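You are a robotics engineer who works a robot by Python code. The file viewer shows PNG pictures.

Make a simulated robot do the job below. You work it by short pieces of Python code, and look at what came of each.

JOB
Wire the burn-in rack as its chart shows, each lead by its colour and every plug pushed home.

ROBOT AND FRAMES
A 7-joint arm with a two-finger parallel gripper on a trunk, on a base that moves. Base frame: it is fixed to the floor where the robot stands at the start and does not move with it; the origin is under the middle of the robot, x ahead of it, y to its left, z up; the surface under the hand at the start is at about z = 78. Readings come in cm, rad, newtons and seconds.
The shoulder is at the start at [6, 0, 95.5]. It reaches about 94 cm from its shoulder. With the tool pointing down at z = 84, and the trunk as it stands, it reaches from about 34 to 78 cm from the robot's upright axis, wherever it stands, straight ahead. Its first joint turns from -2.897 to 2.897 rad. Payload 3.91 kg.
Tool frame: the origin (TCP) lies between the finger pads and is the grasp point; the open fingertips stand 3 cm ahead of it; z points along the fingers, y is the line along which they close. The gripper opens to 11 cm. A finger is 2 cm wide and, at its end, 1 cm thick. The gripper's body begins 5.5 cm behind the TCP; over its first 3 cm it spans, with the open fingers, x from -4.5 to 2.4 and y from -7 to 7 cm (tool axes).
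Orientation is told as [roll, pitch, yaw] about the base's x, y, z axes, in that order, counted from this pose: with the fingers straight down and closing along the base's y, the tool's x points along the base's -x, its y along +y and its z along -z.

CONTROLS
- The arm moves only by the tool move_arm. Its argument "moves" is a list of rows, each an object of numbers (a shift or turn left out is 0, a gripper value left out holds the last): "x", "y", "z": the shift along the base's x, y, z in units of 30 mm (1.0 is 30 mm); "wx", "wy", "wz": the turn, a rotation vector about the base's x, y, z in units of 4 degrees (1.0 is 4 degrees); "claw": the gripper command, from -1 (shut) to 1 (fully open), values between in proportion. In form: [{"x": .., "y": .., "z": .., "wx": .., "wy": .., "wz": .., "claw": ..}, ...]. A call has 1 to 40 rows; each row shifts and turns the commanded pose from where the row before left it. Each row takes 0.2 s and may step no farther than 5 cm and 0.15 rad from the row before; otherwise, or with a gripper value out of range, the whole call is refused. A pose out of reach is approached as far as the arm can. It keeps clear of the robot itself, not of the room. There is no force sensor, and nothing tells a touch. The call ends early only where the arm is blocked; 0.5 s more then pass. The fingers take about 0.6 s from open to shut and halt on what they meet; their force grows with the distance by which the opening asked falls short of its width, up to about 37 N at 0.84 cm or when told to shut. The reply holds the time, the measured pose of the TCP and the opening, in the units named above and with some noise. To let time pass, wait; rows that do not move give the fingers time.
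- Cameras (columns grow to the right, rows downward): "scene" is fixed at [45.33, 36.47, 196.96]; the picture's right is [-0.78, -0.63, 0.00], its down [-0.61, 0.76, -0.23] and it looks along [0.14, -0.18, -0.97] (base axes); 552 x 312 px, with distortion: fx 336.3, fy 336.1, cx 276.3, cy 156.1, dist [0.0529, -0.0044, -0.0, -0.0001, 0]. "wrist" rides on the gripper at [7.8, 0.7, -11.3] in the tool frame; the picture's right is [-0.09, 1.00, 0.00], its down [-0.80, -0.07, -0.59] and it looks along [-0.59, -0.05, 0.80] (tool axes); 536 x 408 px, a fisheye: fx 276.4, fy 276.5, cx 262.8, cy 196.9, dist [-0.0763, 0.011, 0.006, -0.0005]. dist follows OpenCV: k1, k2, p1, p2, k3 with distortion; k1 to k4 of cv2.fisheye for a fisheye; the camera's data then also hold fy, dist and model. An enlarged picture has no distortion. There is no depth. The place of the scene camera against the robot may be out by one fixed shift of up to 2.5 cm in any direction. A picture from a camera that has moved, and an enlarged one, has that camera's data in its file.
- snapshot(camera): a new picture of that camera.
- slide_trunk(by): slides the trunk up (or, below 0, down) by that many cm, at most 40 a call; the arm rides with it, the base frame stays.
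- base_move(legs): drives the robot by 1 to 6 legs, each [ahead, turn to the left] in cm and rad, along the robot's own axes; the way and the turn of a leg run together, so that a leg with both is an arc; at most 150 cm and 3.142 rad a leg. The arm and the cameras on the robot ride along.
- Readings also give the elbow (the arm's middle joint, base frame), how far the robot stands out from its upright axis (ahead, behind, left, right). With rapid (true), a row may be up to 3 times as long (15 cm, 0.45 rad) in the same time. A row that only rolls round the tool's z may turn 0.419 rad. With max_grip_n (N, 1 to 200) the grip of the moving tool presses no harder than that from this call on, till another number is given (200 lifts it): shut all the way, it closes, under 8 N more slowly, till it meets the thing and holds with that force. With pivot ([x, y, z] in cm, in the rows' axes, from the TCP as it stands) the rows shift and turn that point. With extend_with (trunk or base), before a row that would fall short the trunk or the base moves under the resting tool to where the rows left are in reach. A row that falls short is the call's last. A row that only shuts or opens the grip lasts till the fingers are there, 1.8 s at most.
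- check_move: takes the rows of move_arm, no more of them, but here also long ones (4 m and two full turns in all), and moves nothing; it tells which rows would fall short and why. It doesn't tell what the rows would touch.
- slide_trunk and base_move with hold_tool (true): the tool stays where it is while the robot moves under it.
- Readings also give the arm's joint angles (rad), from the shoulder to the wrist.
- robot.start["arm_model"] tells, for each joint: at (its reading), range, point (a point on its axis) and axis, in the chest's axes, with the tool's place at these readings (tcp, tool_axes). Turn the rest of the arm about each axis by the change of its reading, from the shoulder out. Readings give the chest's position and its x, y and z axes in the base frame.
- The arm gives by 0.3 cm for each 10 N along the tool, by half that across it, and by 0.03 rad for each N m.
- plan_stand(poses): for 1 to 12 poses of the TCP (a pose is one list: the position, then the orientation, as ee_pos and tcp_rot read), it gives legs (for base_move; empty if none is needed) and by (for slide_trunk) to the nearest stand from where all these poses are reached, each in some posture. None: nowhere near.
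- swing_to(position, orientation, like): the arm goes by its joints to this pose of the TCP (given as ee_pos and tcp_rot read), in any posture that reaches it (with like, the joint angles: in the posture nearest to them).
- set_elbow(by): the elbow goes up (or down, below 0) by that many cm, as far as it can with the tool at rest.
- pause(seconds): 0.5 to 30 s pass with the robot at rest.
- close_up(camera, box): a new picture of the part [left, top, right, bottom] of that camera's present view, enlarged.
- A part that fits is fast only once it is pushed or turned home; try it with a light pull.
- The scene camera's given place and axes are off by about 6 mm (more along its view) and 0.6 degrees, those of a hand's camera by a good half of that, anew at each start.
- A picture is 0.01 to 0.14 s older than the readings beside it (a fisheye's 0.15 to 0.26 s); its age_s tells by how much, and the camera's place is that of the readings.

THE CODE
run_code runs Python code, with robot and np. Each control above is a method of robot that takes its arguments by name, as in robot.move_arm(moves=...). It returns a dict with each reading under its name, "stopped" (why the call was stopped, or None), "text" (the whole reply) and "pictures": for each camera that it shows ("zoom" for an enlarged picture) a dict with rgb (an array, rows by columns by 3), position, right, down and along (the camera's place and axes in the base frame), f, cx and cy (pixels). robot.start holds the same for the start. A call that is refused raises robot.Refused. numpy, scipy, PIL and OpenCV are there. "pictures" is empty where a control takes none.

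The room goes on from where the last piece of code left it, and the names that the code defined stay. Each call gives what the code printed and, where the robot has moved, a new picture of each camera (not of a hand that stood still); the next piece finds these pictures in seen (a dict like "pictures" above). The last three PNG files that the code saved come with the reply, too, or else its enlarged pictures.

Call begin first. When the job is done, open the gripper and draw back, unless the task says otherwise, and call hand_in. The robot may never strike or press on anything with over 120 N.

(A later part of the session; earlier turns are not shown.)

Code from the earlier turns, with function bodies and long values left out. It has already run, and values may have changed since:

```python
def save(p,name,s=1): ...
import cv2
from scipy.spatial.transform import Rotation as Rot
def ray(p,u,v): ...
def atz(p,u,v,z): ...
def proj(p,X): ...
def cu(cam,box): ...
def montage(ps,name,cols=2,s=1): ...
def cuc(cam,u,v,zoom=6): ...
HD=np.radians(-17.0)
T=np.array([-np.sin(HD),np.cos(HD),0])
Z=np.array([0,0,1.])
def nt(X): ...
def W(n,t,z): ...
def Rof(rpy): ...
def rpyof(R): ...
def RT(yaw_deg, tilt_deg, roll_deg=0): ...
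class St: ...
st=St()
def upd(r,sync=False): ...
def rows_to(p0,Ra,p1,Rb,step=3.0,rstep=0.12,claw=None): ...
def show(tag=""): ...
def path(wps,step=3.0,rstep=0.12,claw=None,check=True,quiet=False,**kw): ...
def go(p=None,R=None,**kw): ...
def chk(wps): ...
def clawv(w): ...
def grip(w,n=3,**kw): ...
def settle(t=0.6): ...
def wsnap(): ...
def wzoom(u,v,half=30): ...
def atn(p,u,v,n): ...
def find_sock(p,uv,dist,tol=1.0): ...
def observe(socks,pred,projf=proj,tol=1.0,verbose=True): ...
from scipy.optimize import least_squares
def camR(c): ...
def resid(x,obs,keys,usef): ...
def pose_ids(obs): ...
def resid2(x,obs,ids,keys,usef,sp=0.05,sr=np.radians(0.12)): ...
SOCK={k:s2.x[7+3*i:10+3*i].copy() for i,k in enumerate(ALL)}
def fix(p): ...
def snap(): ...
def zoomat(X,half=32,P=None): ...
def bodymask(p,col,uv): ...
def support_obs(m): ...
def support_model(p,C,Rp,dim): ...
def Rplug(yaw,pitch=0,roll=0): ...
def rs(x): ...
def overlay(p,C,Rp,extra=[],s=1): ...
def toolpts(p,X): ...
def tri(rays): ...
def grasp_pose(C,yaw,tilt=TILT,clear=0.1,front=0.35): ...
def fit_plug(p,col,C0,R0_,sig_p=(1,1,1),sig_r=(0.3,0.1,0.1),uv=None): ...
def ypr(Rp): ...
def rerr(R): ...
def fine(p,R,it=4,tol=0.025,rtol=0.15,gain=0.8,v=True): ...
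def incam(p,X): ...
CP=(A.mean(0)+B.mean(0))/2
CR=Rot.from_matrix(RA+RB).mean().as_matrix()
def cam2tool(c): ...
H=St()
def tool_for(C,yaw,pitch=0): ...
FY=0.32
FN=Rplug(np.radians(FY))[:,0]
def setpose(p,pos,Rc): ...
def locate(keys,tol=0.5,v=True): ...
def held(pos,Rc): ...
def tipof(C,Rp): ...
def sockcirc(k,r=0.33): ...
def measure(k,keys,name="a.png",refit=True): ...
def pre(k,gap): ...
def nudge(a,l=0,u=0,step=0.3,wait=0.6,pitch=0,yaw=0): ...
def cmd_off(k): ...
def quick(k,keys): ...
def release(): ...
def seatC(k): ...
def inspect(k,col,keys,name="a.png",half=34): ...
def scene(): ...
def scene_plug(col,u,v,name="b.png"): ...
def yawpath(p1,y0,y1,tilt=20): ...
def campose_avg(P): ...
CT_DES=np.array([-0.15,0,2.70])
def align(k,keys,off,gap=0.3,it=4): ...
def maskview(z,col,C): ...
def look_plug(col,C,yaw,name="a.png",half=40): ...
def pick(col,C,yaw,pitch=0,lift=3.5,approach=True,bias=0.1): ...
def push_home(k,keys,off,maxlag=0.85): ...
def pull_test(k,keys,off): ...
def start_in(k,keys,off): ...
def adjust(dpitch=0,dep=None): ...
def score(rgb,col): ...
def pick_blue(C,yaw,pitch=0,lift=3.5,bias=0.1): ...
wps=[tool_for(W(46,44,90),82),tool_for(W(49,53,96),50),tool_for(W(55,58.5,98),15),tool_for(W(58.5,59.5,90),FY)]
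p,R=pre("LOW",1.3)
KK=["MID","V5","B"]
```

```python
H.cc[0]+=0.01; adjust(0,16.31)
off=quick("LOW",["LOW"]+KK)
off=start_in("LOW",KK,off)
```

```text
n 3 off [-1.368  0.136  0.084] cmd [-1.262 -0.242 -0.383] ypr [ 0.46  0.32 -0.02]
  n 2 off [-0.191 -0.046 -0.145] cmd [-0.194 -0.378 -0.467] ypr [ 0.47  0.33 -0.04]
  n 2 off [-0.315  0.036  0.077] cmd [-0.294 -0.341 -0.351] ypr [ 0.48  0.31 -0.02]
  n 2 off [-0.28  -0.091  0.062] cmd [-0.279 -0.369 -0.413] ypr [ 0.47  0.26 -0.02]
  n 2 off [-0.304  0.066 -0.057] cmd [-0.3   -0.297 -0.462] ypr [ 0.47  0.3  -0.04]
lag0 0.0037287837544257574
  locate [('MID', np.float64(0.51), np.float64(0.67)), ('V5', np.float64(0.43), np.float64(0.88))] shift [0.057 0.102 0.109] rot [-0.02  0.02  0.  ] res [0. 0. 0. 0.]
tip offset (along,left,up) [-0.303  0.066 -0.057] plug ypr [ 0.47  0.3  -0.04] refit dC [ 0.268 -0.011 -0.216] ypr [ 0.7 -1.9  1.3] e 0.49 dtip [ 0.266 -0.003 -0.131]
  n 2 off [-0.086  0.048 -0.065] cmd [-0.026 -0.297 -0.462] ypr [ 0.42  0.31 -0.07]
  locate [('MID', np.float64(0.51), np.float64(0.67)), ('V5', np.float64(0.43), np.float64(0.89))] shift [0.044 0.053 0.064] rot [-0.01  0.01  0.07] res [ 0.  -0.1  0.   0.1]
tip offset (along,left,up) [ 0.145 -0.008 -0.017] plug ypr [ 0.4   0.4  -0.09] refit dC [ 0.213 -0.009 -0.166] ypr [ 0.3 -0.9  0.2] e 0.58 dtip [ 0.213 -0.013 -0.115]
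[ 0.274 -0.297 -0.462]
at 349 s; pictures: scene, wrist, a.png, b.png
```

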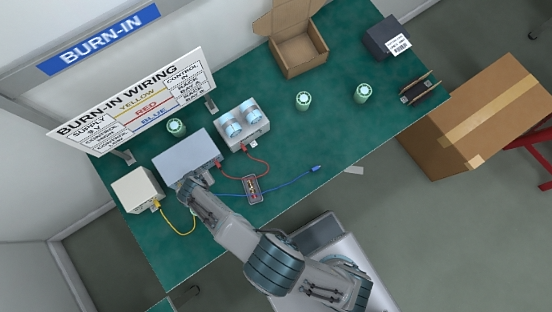

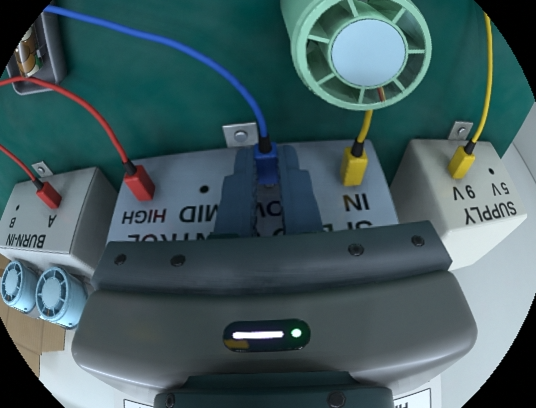

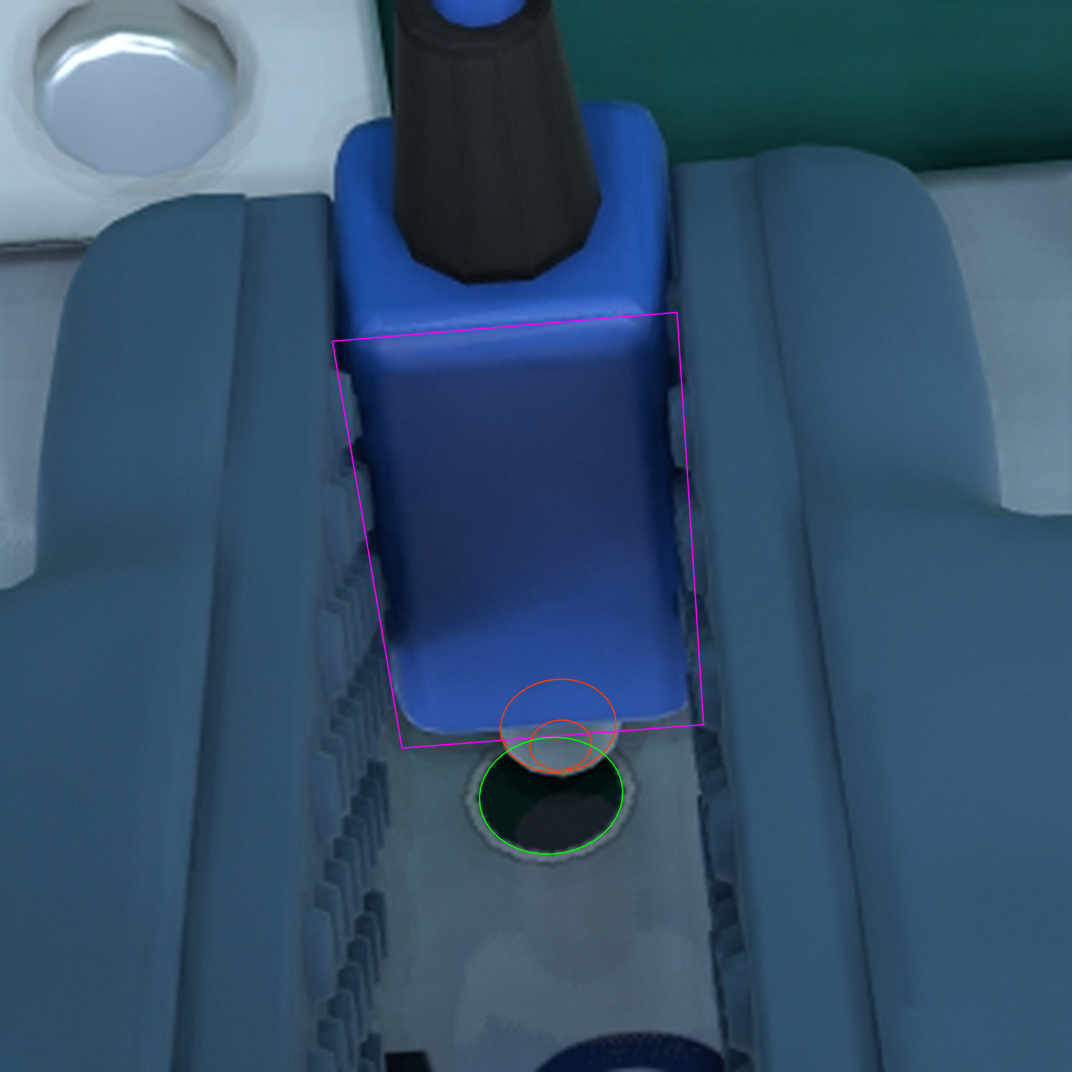

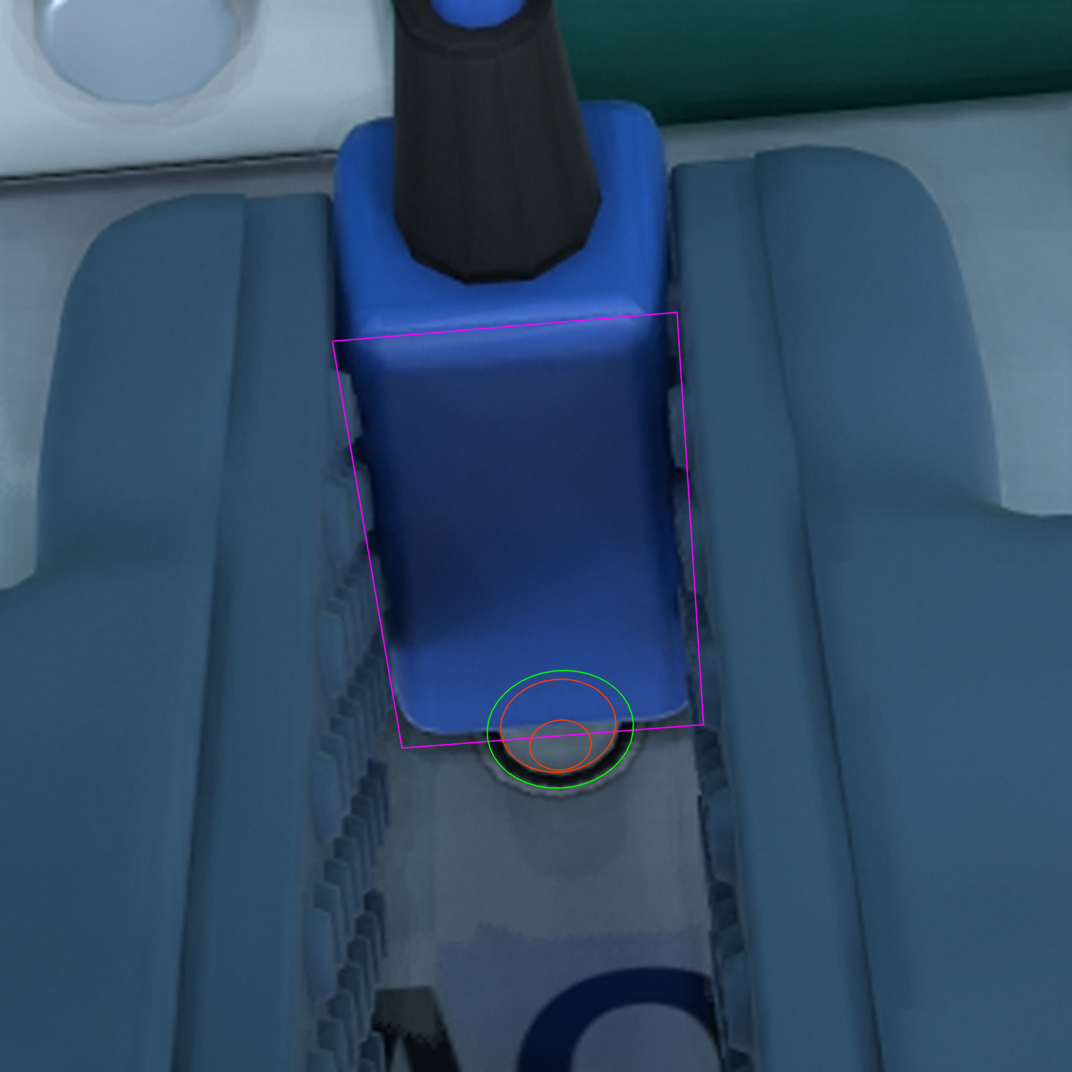

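```python
nudge(0,-0.03,0.03)
off=push_home("LOW",KK,off)
measure("LOW",KK,"a.png")
if off[0]>0.75: off=pull_test("LOW",KK,off)
```

```text
n 2 off [0.305 0.002 0.003] cmd [ 0.494 -0.327 -0.449] ypr [ 0.28  0.05 -0.09]
  n 2 off [ 0.42  -0.002 -0.007] cmd [ 0.714 -0.327 -0.466] ypr [ 0.32  0.19 -0.08]
  n 2 off [ 0.517  0.    -0.009] cmd [ 0.934 -0.327 -0.466] ypr [ 0.28  0.34 -0.15]
  n 2 off [ 0.797 -0.001 -0.011] cmd [ 1.154 -0.327 -0.466] ypr [ 0.32  0.19 -0.09]
  n 2 off [ 0.94  -0.005 -0.022] cmd [ 1.374 -0.327 -0.466] ypr [ 0.36  0.28 -0.07]
  n 2 off [ 0.93   0.002 -0.016] cmd [ 1.594 -0.327 -0.466] ypr [ 0.24  0.47 -0.19]
bottomed
  locate [('MID', np.float64(0.49), np.float64(0.67)), ('V5', np.float64(0.41), np.float64(0.88))] shift [-0.152  0.065  0.132] rot [0.   0.03 0.  ] res [-0.   0.   0.1  0. ]
tip offset (along,left,up) [ 0.931  0.002 -0.016] plug ypr [ 0.24  0.47 -0.19] refit dC [ 0.241 -0.015 -0.193] ypr [-0.  -1.3  0. ] e 0.56 dtip [ 0.241 -0.024 -0.127]
  n 2 off [ 0.943 -0.004 -0.022] cmd [ 0.964 -0.327 -0.472] ypr [ 0.2   0.18 -0.18]
  n 2 off [ 0.941 -0.003 -0.019] cmd [ 0.734 -0.327 -0.472] ypr [ 0.24 -0.11 -0.09]
pull moved -0.01
  n 2 off [ 0.937 -0.    -0.022] cmd [ 1.284 -0.327 -0.472] ypr [ 0.27  0.55 -0.24]
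  n 2 off [ 0.918  0.007 -0.005] cmd [ 0.984 -0.327 -0.472] ypr [ 0.11  0.3  -0.26]
at 361 s; pictures: scene, wrist, a.png
```

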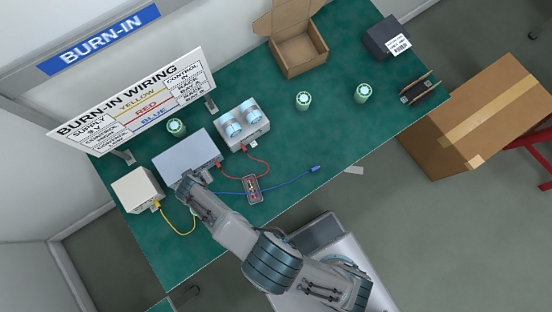

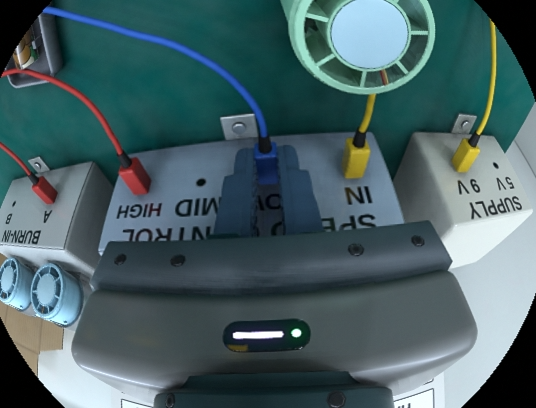

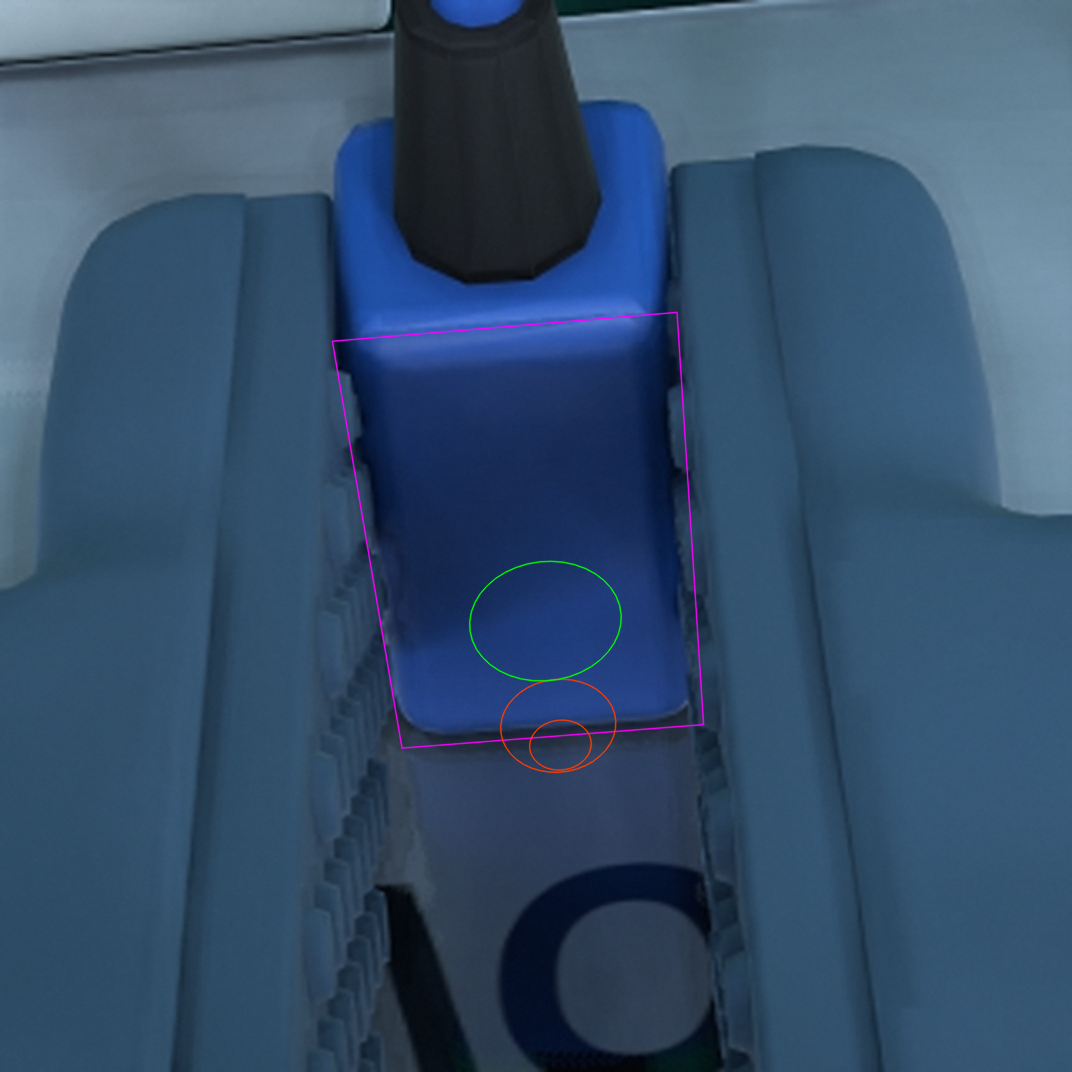

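```python
release(); H.shut=True
z=inspect("LOW","b",KK,"b.png"); H.shut=False
C,a=scene_plug("b",316,169,"c.png")
yaw=a if a<0 else a-180
H.zc=78.76
gp,gR=grasp_pose(C,yaw)
path([(W(54,45,97),None)],step=2.5)
wps=yawpath(gp+[0,0,6],0,yaw); chk(wps+[(gp,gR)]); path(wps,step=2.5); settle(0.7)
C,yaw,z,(Cf,Rf)=look_plug("b",C,yaw,None)
montage([overlay(z,Cf,Rf),maskview(z,"b",Cf)],"a.png"); print(st.r["elbow"])
```

```text
grip t 362.6 ntz [62.644 60.791 84.79 ] err [0.016 0.422 0.557] roll/tilt/yaw [ 0.1 19.6 -0. ] rerr [ 0.03 -0.08  0.28] w 2.78 q [-0.64  0.55 -0.21  1.82 -0.06  0.48  0.48] 
 t 365.0 ntz [60.964 60.916 92.85 ] err [-0.164  0.554  0.617] roll/tilt/yaw [ 0.1 19.6 -0. ] rerr [ 0.03 -0.08  0.28] w 2.78 q [-0.67  0.4  -0.22  1.79 -0.09  0.65  0.48] 
  locate [('MID', np.float64(0.42), np.float64(0.66)), ('V5', np.float64(0.38), np.float64(0.79)), ('B', np.float64(0.34), np.float64(0.8))] shift [0.016 0.091 0.155] rot [-0.02 -0.07  0.03] res [ 0.1 -0.3 -0.   0.2 -0.1  0.1]
LOW fit minus seated (along,left,up) [ 0.257 -0.014 -0.327] [ 0.2 -2.8  0.4] 0.19
scene plug [44.358 23.486 78.75 ] axis 81.5 or -98.5
 t 367.6 ntz [53.752 45.65  97.43 ] err [-0.248  0.65   0.43 ] roll/tilt/yaw [ 0.1 19.6 -0. ] rerr [ 0.03 -0.08  0.28] w 2.78 q [-0.46  0.07 -0.27  2.09 -0.04  0.65  0.17] 
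every row is in reach
 t 371.3 ntz [44.362 24.888 87.87 ] err [-0.146  0.389  0.499] roll/tilt/yaw [ -0.2  19.7 -98.2] rerr [0.41 0.05 0.23] w 2.78 q [-0.39  0.25 -0.62  2.25 -0.32  0.67  1.69] 
plug fit [44.159 24.354 78.623] on-plane [44.178 24.446 78.76 ] ypr [-98.7  -0.2   0.6] e 0.17
[33.84, 33.65, 131.54]
at 372 s; pictures: scene, wrist, b.png, c.png, a.png
```

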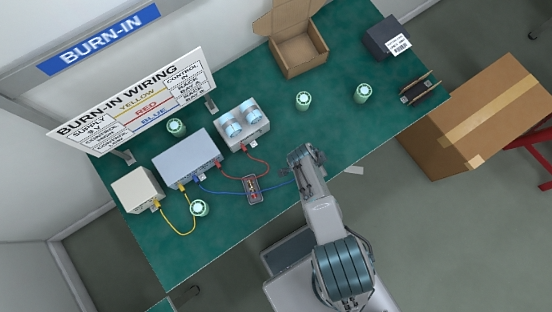

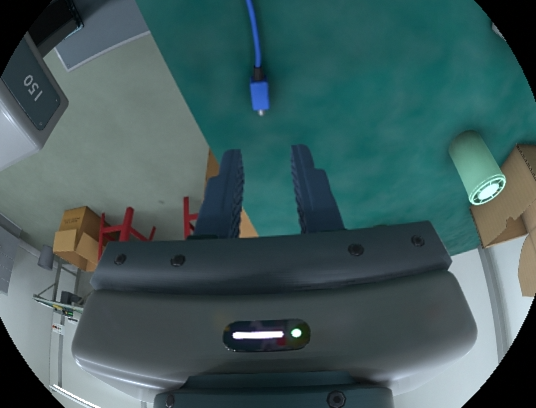

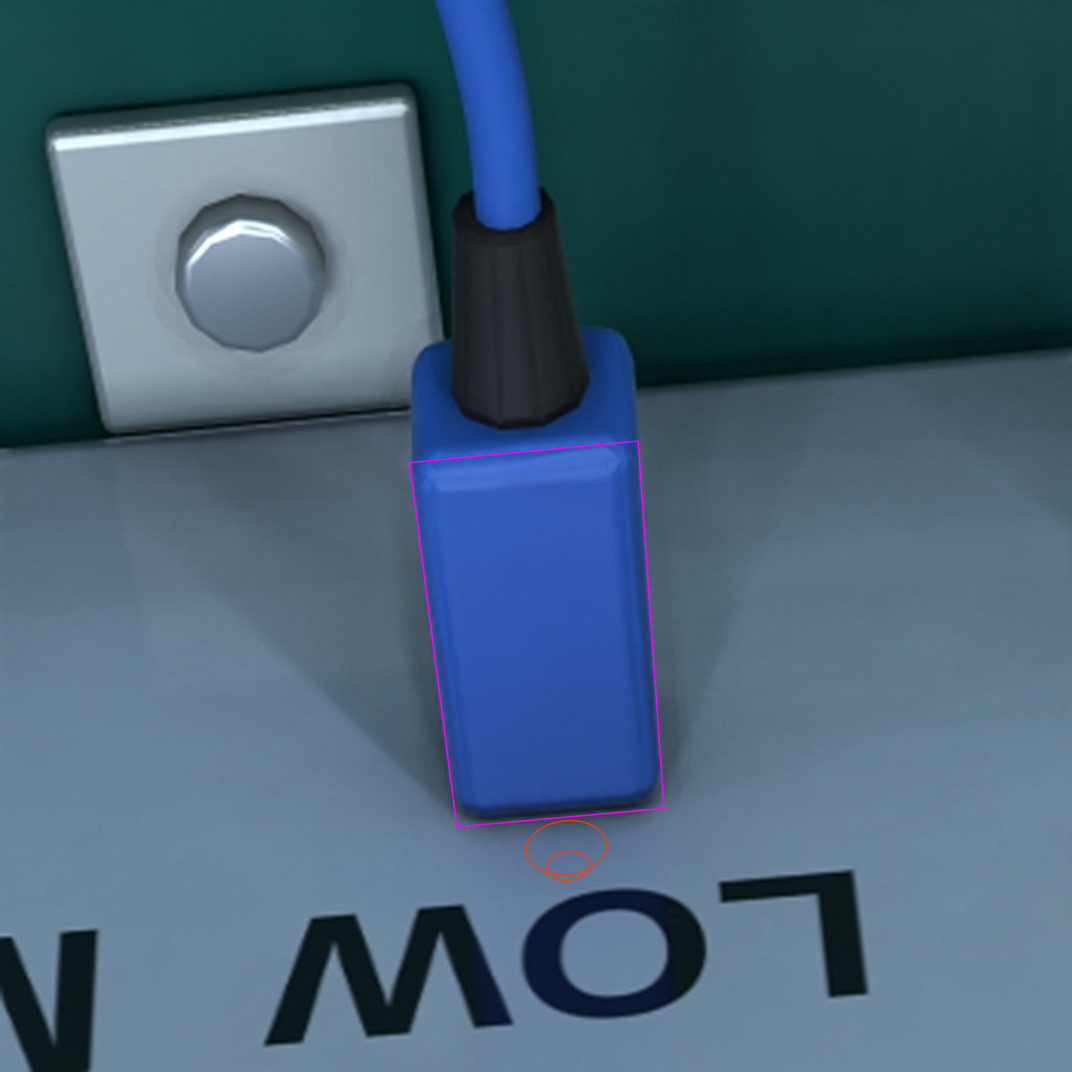

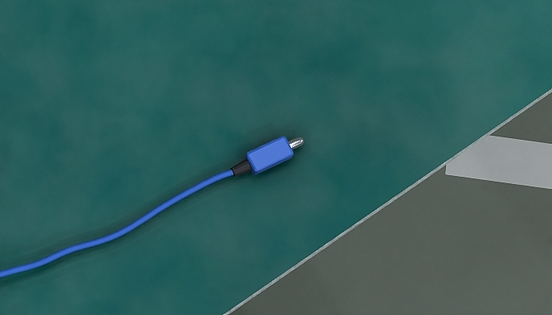

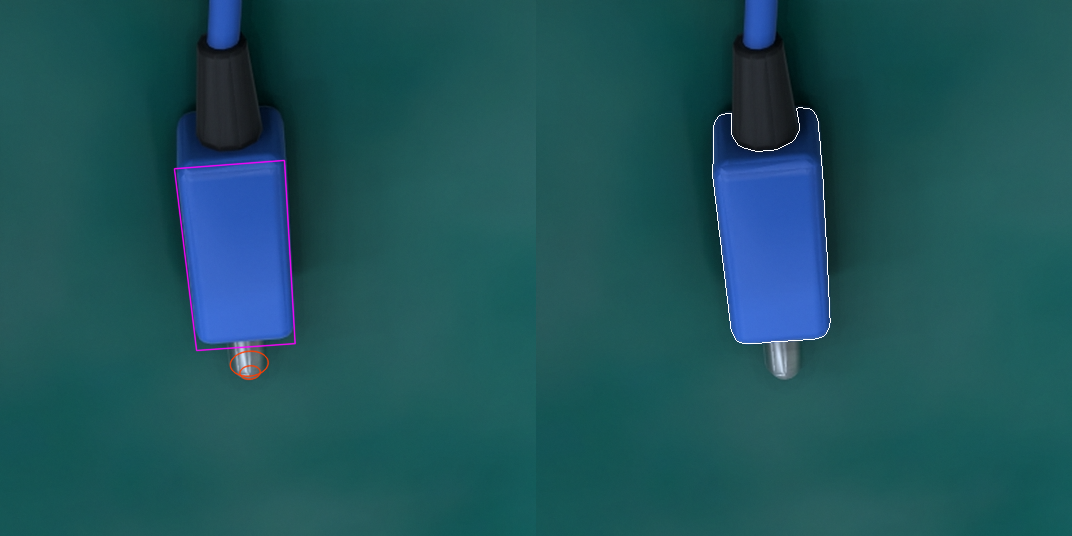

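```python
pick_blue(C,yaw)
```

```text
plug fit [44.176 24.397 78.617] on-plane [44.198 24.529 78.76 ] ypr [-98.7   0.3   0.3] e 0.22
 t 375.4 ntz [44.252 25.931 81.96 ] err [-0.107  0.35   0.664] roll/tilt/yaw [ -0.2  19.8 -98.6] rerr [ 0.25  0.12 -0.02] w 2.78 q [-0.37  0.39 -0.59  2.31 -0.28  0.49  1.73] 
plug fit [44.197 24.363 78.608] on-plane [44.227 24.533 78.76 ] ypr [-98.8  -0.8   0.1] e 0.25
open: in cam [ 0.393 -2.283 16.977] plane [ 0.387 -2.252 16.749] tool [-0.23   0.119  3.343] corr [ 0.072 -0.307 -0.578]
plug fit [44.211 24.243 78.505] on-plane [44.266 24.535 78.76 ] ypr [-98.7  -1.4   0.2] e 0.22
open: in cam [ 0.205 -2.069 16.681] plane [ 0.2   -2.021 16.293] tool [-0.168 -0.065  2.909] corr [-0.078 -0.077 -0.19 ]
plug fit [44.189 24.296 78.557] on-plane [44.232 24.531 78.76 ] ypr [-98.7  -0.9   0.4] e 0.23
open: in cam [ 0.311 -1.976 16.457] plane [ 0.305 -1.938 16.146] tool [-0.137  0.042  2.707] corr [ 0.043  0.003 -0.011]
grip t 379.3 ntz [44.241 25.625 81.36 ] err [-0.112  0.389  0.55 ] roll/tilt/yaw [ -0.2  19.8 -98.6] rerr [0.23 0.07 0.  ] w 1.78 q [-0.36  0.41 -0.58  2.31 -0.28  0.47  1.72] 
grip t 380.5 ntz [44.251 25.627 81.36 ] err [-0.103  0.392  0.55 ] roll/tilt/yaw [ -0.2  19.8 -98.5] rerr [0.23 0.07 0.12] w 1.19 q [-0.36  0.41 -0.58  2.31 -0.28  0.47  1.72] 
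H.cc [ 0.252 -1.944 16.229] ct [-0.124 -0.012  2.685] tool yaw -98.59696226641566
 t 382.3 ntz [44.154 25.671 84.94 ] err [-0.2    0.436  0.63 ] roll/tilt/yaw [ -0.2  19.8 -98.5] rerr [0.25 0.12 0.1 ] w 1.19 q [-0.39  0.32 -0.61  2.29 -0.3   0.58  1.72] 
lifted: in cam [ 0.259 -1.98  16.745] [-98.4  -1.6  -0.2] model [-98.5   0.    0.1] 0.59
at 383 s; pictures: scene, wrist, a.png
```

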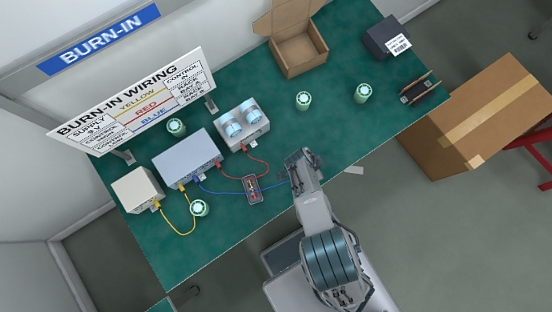

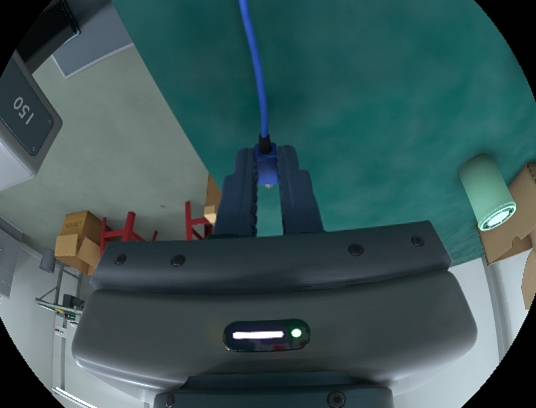

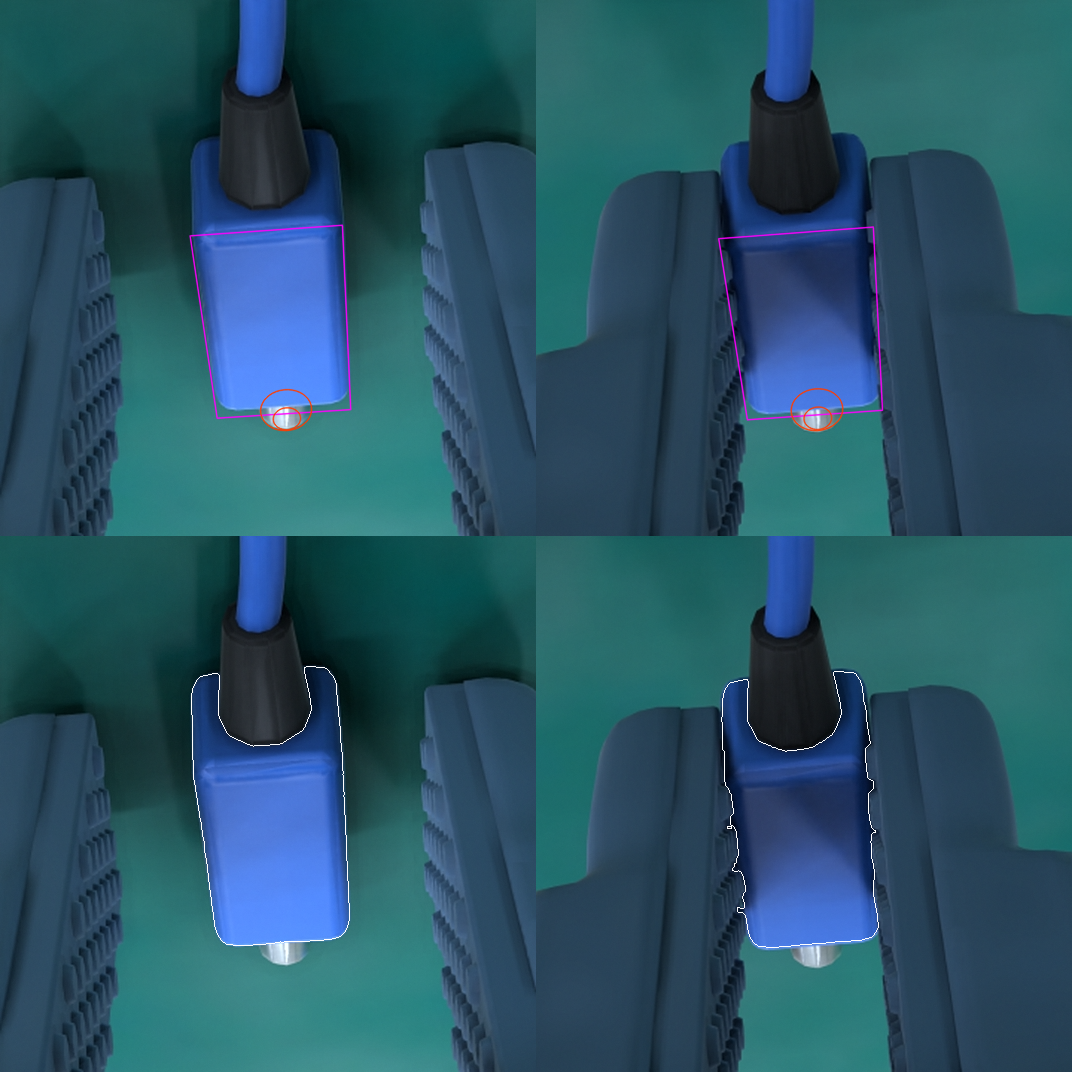

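```python
adjust(0,16.32)
p,R=pre("B",1.5)
wps=[tool_for(W(46.5,27,84.5),-65),tool_for(W(51,30,85.5),-25),tool_for(W(57,32,84.5),FY),(p-Z*0.5-T*0.4,R)]
chk(wps+[pre("B",-1.6)]); path(wps,step=1.2,rstep=0.1); settle(0.7)
off,C,Rp=measure("B",["B","MID"])
zl=zoomat(SOCK["A"]+Z*1.5,34); save(zl,"b.png")
```

```text
every row is in reach
 t 388.1 ntz [60.245 33.372 84.79 ] err [-0.027  0.511  0.634] roll/tilt/yaw [-0.1 19.8  0.5] rerr [ 0.04 -0.    0.19] w 1.19 q [ 0.12  0.41  0.03  2.04  0.12  0.35 -0.26] 
  locate [('B', np.float64(0.53), np.float64(0.65))] shift [ 0.062 -0.001  0.093] rot [-0.02  0.    0.  ] res [0. 0.]
tip offset (along,left,up) [-1.396 -0.044  0.071] plug ypr [ 0.52 -0.04 -0.01] refit dC [ 0.297 -0.006 -0.231] ypr [ 0.2 -1.4 -1. ] e 0.35 dtip [ 0.297 -0.019 -0.177]
at 389 s; pictures: scene, wrist, a.png, b.png
```

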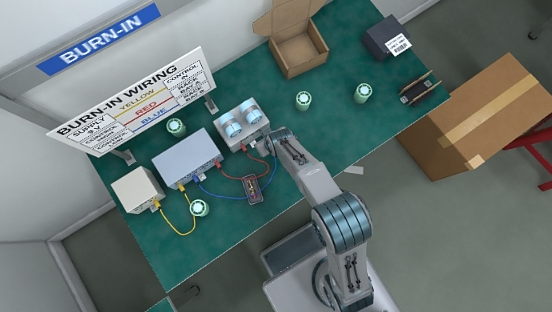

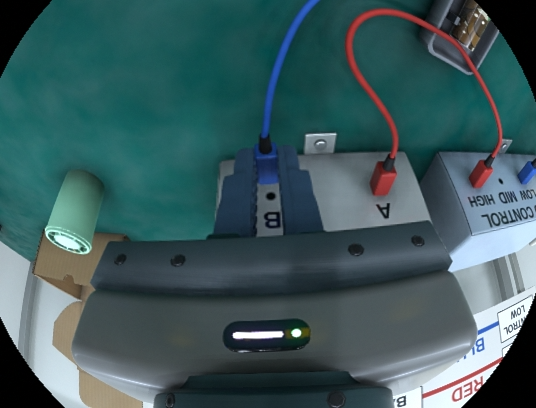

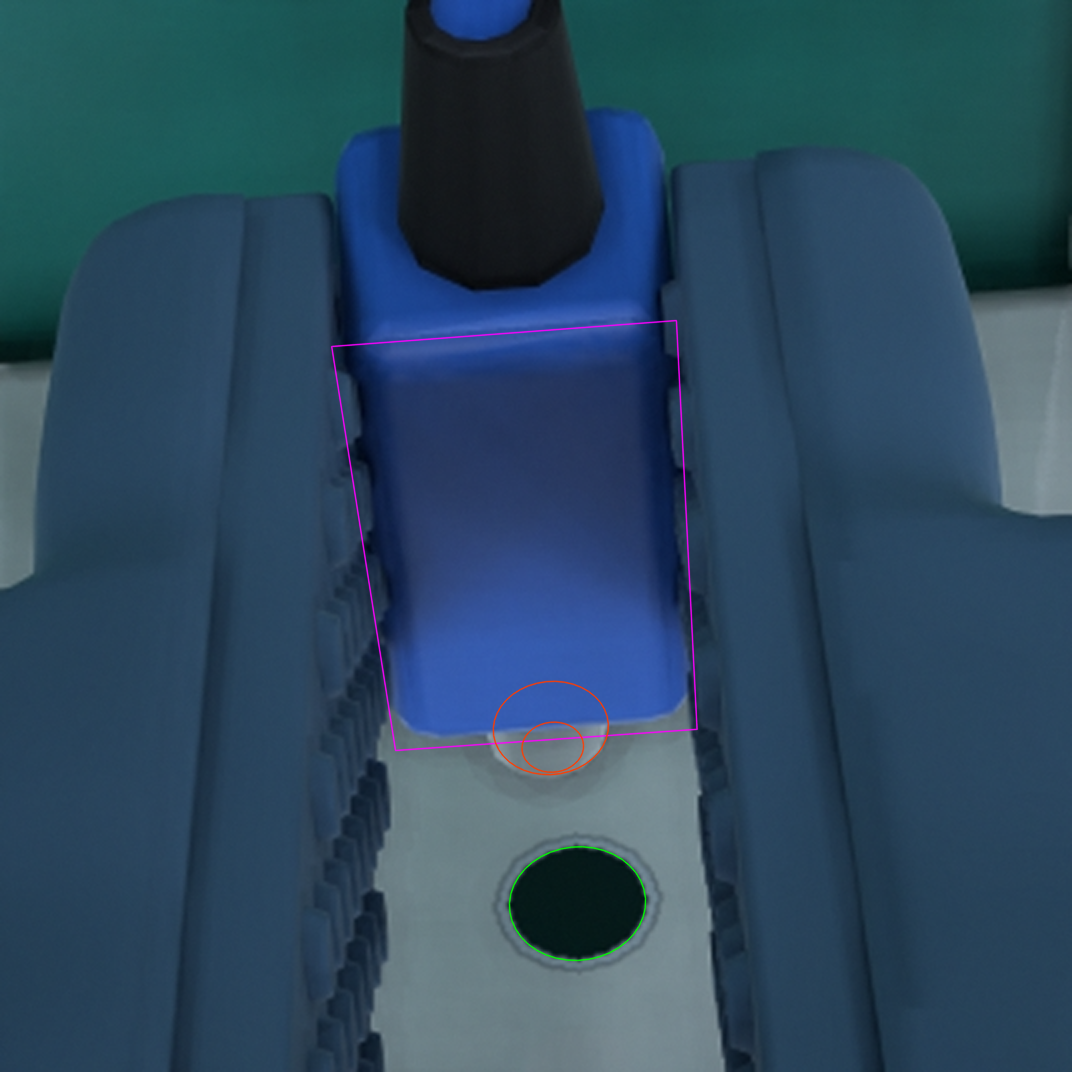

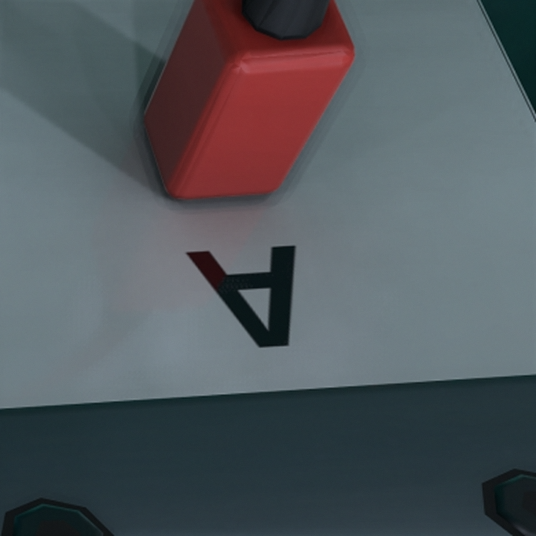

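```python
def find_letter(p,uv,dist):
    g=cv2.cvtColor(p["rgb"],cv2.COLOR_RGB2GRAY).astype(float); s=p["f"]/dist
    yy,xx=np.mgrid[:g.shape[0],:g.shape[1]]; near=(xx-uv[0])**2+(yy-uv[1])**2<(0.6*s)**2
    bg=np.percentile(g[near],85); lo=np.percentile(g[near],5)
    n,l,stt,c=cv2.connectedComponentsWithStats((g<(bg+lo)/2).astype(np.uint8))
    ok=[i for i in range(1,n) if 0.15*s*s<stt[i,4]<1.2*s*s and np.hypot(*(c[i]-uv))<0.5*s]
    if not ok: return None
    i=min(ok,key=lambda i:np.hypot(*(c[i]-uv))); return (0,c[i].copy(),stt[i,2]/s,stt[i,3]/s)
def locate(keys,tol=0.5,v=True):
    P=snap(); ob=[]; zs={}
    for k in keys:
        uv=proj(P,SOCK[k])[0]
        if not(25<uv[0]<512 and 25<uv[1]<233): continue
        z=fix(wzoom(uv[0],uv[1],32 if 40<uv[0]<490 else 18)); zs[k]=z
        dep=(SOCK[k]-z["position"])@z["along"]
        b=find_letter(z,proj(z,SOCK[k])[0],dep) if k in("LA","LB") else find_sock(z,proj(z,SOCK[k])[0],dep,tol)
        if b is None:
            if v: print("  no",k)
            continue
        ob.append((k,(b[1]-[z["cx"],z["cy"]])/z["f"],b))
    p0=(P["position"]*2+st.p+st.R@CP)/3
    Rc0=Rot.from_matrix([camR(P),st.R@CR]).mean().as_matrix()
    def rs(x):
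        Rc=Rc0@Rot.from_rotvec(x[3:]).as_matrix(); o=[]
        for k,m,b in ob:
            c=Rc.T@(SOCK[k]-p0-x[:3]); o+=list((c[:2]/c[2]-m)*c[2]/(0.01 if k in("LA","LB") else 0.005))
        return np.r_[o,x[:3]/0.12,x[3:]/np.radians(0.08)]
    f=least_squares(rs,np.zeros(6))
    pos=p0+f.x[:3]; Rc=Rc0@Rot.from_rotvec(f.x[3:]).as_matrix()
    if v: print("  locate",[(k,round(b[2],2),round(b[3],2)) for k,m,b in ob],"shift",nt(f.x[:3]),"rot",np.degrees(f.x[3:]).round(2),"res",rs(f.x)[:2*len(ob)].round(1))
    return pos,Rc,P,zs,len(ob)
pos,Rc,P,zs,n=locate(["B","MID"]); P=setpose(P,pos,Rc)
for k,s_,uv in [("LA","A",(384,210)),("LB","B",(272,219))]:
    z=setpose(fix(wzoom(*uv,32)),pos,Rc); o,d=ray(P,*uv); X=o+d*((SOCK[s_]-o)@FN)/(d@FN)
    b=find_letter(z,proj(z,X)[0],(X-pos)@z["along"]); print(k,b)
    if b:
        o,d=ray(z,*b[1]); SOCK[k]=o+d*((SOCK[s_]-o)@FN)/(d@FN); print(nt(SOCK[k]))
H.cc[0]-=0.012; adjust()
KK=["MID"]+[k for k in("LA","LB") if k in SOCK]
off=quick("B",["B"]+KK); quick("B",KK)
assert len(KK)>=2 and n==2
off=start_in("B",KK,off)
```

```text
locate [('B', np.float64(0.53), np.float64(0.65)), ('MID', np.float64(0.42), np.float64(0.9))] shift [-0.018 -0.099 -0.009] rot [ 0.   -0.01  0.06] res [-0.  -0.1  0.   0.1]
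LA (0, array([247.551, 265.258]), np.float64(1.1962930883484664), np.float64(1.1130726995937905))
[65.037 41.323 83.969]
LB (0, array([274.653, 271.747]), np.float64(1.1435695234225525), np.float64(1.1251248536899305))
[65.082 33.326 84.02 ]
  n 4 off [-1.469 -0.053  0.12 ] cmd [-1.503 -0.412 -0.5  ] ypr [ 0.48 -0.02  0.03]
  n 3 off [-1.465 -0.052  0.12 ] cmd [-1.503 -0.412 -0.5  ] ypr [ 0.48 -0.02  0.03]
  n 3 off [-0.279 -0.013 -0.098] cmd [-0.334 -0.359 -0.621] ypr [0.46 0.01 0.03]
  n 3 off [-0.295 -0.006  0.008] cmd [-0.355 -0.348 -0.542] ypr [0.41 0.07 0.01]
lag0 -0.06041609042806173
  locate [('MID', np.float64(0.41), np.float64(0.92)), ('LA', np.float64(1.2), np.float64(1.1)), ('LB', np.float64(1.14), np.float64(1.12))] shift [ 0.13  -0.172 -0.02 ] rot [-0.    0.01  0.02] res [ 0.1  0.1 -0.6 -0.1  0.3  0.1]
tip offset (along,left,up) [-0.295 -0.006  0.008] plug ypr [0.41 0.07 0.01] refit dC [ 0.342  0.005 -0.272] ypr [ 0.  -1.8 -1.3] e 0.38 dtip [ 0.341 -0.01  -0.202]
  n 3 off [-0.102 -0.005  0.08 ] cmd [-0.09  -0.348 -0.542] ypr [ 0.45 -0.05  0.03]
  locate [('MID', np.float64(0.4), np.float64(0.92)), ('LA', np.float64(1.19), np.float64(1.08)), ('LB', np.float64(1.14), np.float64(1.09))] shift [ 0.084 -0.194  0.047] rot [-0.    0.04  0.02] res [ 0.1  0.1 -0.9 -0.2  0.4  0.1]
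tip offset (along,left,up) [ 0.067 -0.008  0.092] plug ypr [0.51 0.21 0.09] refit dC [ 0.374  0.006 -0.295] ypr [ 0.2 -2.4 -0.8] e 0.49 dtip [ 0.372 -0.007 -0.194]
[ 0.21  -0.348 -0.542]
at 394 s; pictures: scene, wrist, a.png, b.png
```

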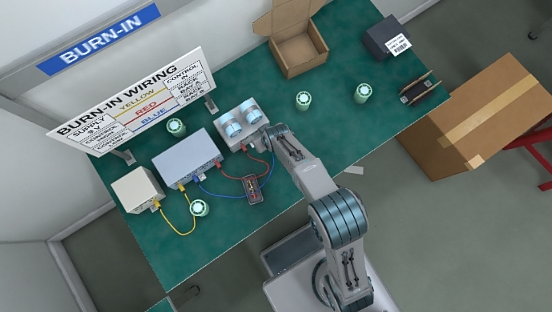

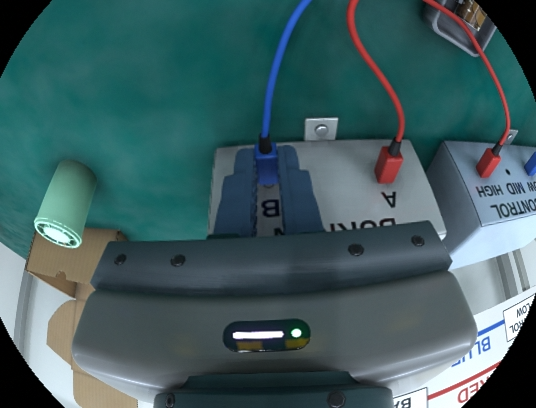

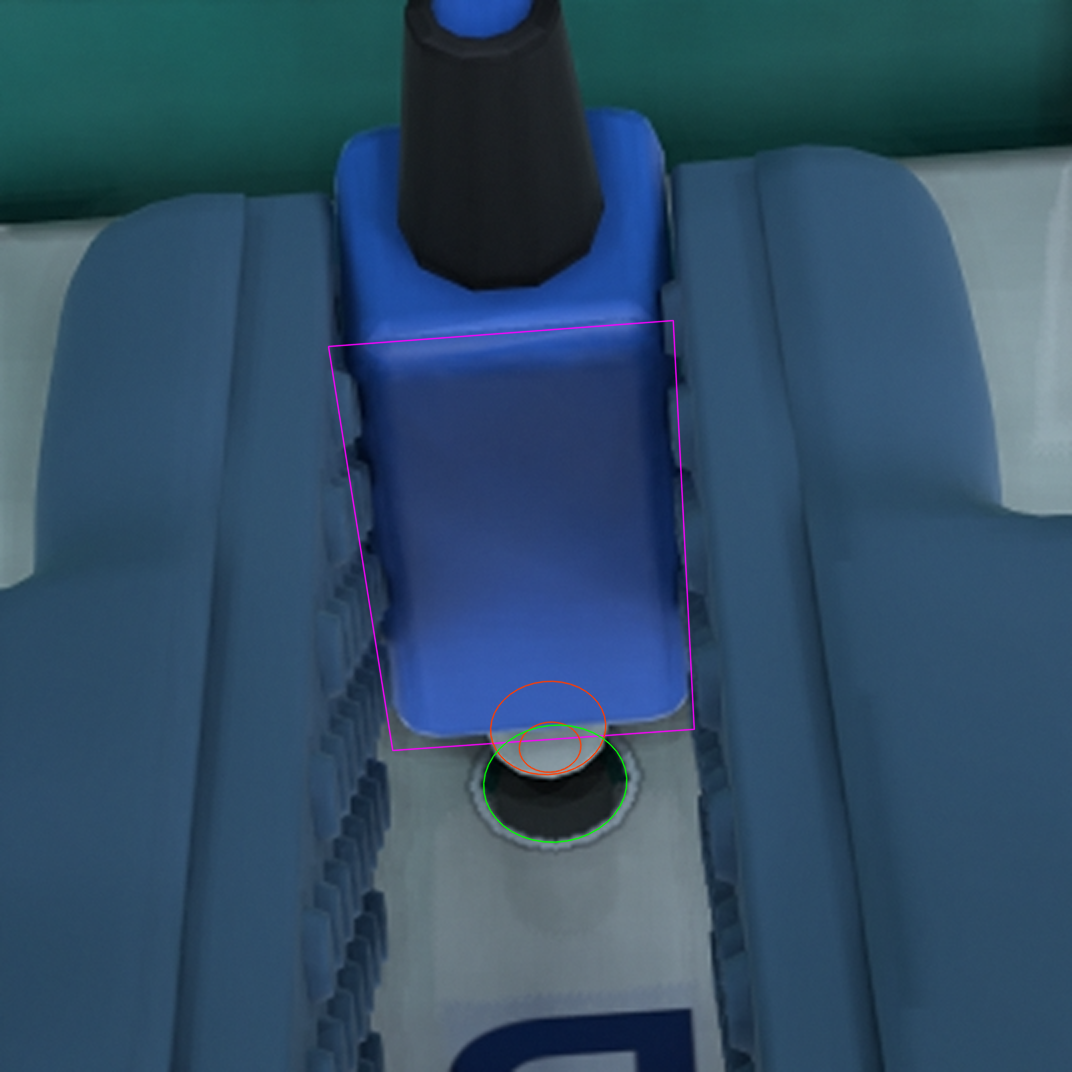

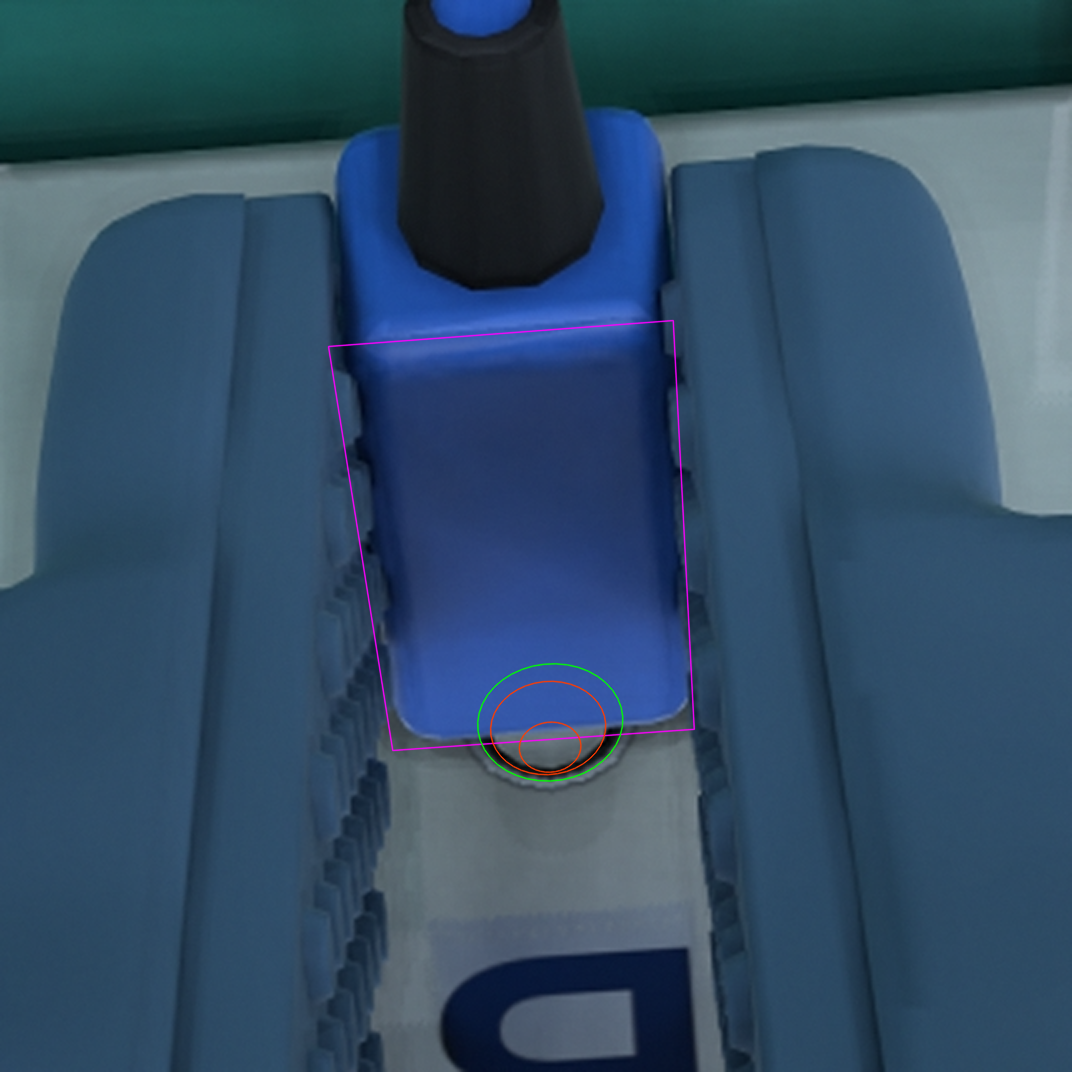

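```python
adjust(0,16.45)
nudge(0,0,0.04)
off=quick("B",KK)
off=push_home("B",KK,off)
measure("B",KK,"a.png")
if off[0]>0.75: off=pull_test("B",KK,off)
```

```text
n 3 off [ 0.167 -0.012  0.007] cmd [ 0.309 -0.351 -0.587] ypr [0.52 0.21 0.09]
  n 3 off [ 0.302 -0.009 -0.009] cmd [ 0.529 -0.351 -0.604] ypr [0.58 0.23 0.14]
  n 3 off [ 0.403 -0.011  0.   ] cmd [ 0.749 -0.351 -0.621] ypr [ 0.76 -0.16  0.16]
  n 3 off [ 0.47  -0.015  0.006] cmd [ 0.969 -0.351 -0.621] ypr [ 0.68 -0.12  0.13]
  n 2 off [ 0.857 -0.011 -0.003] cmd [ 1.189 -0.351 -0.621] ypr [ 0.71 -0.01  0.12]
  n 3 off [ 0.882 -0.012 -0.008] cmd [ 1.409 -0.351 -0.621] ypr [0.63 0.29 0.2 ]
  n 3 off [ 0.866 -0.015  0.002] cmd [ 1.629 -0.351 -0.621] ypr [0.52 0.4  0.18]
bottomed
  locate [('MID', np.float64(0.39), np.float64(0.92)), ('LA', np.float64(1.19), np.float64(1.05)), ('LB', np.float64(1.13), np.float64(1.07))] shift [ 0.015 -0.15   0.069] rot [-0.    0.03  0.02] res [ 0.1  0.1 -0.5 -0.2  0.2  0.1]
tip offset (along,left,up) [ 0.865 -0.015  0.001] plug ypr [0.52 0.4  0.18] refit dC [ 0.332  0.011 -0.264] ypr [ 0.5 -3.  -0.7] e 0.54 dtip [ 0.329  0.01  -0.131]
  n 3 off [ 0.863 -0.016  0.007] cmd [ 0.835 -0.351 -0.627] ypr [ 0.46 -0.04 -0.05]
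  n 3 off [ 0.875 -0.011 -0.001] cmd [ 0.605 -0.351 -0.627] ypr [ 0.53 -0.51 -0.06]
pull moved -0.009
  n 2 off [ 0.857 -0.016  0.004] cmd [ 1.155 -0.351 -0.627] ypr [ 0.49  0.33 -0.08]
  n 3 off [ 0.854 -0.017  0.001] cmd [ 0.855 -0.351 -0.627] ypr [0.55 0.23 0.  ]
at 406 s; pictures: scene, wrist, a.png
```

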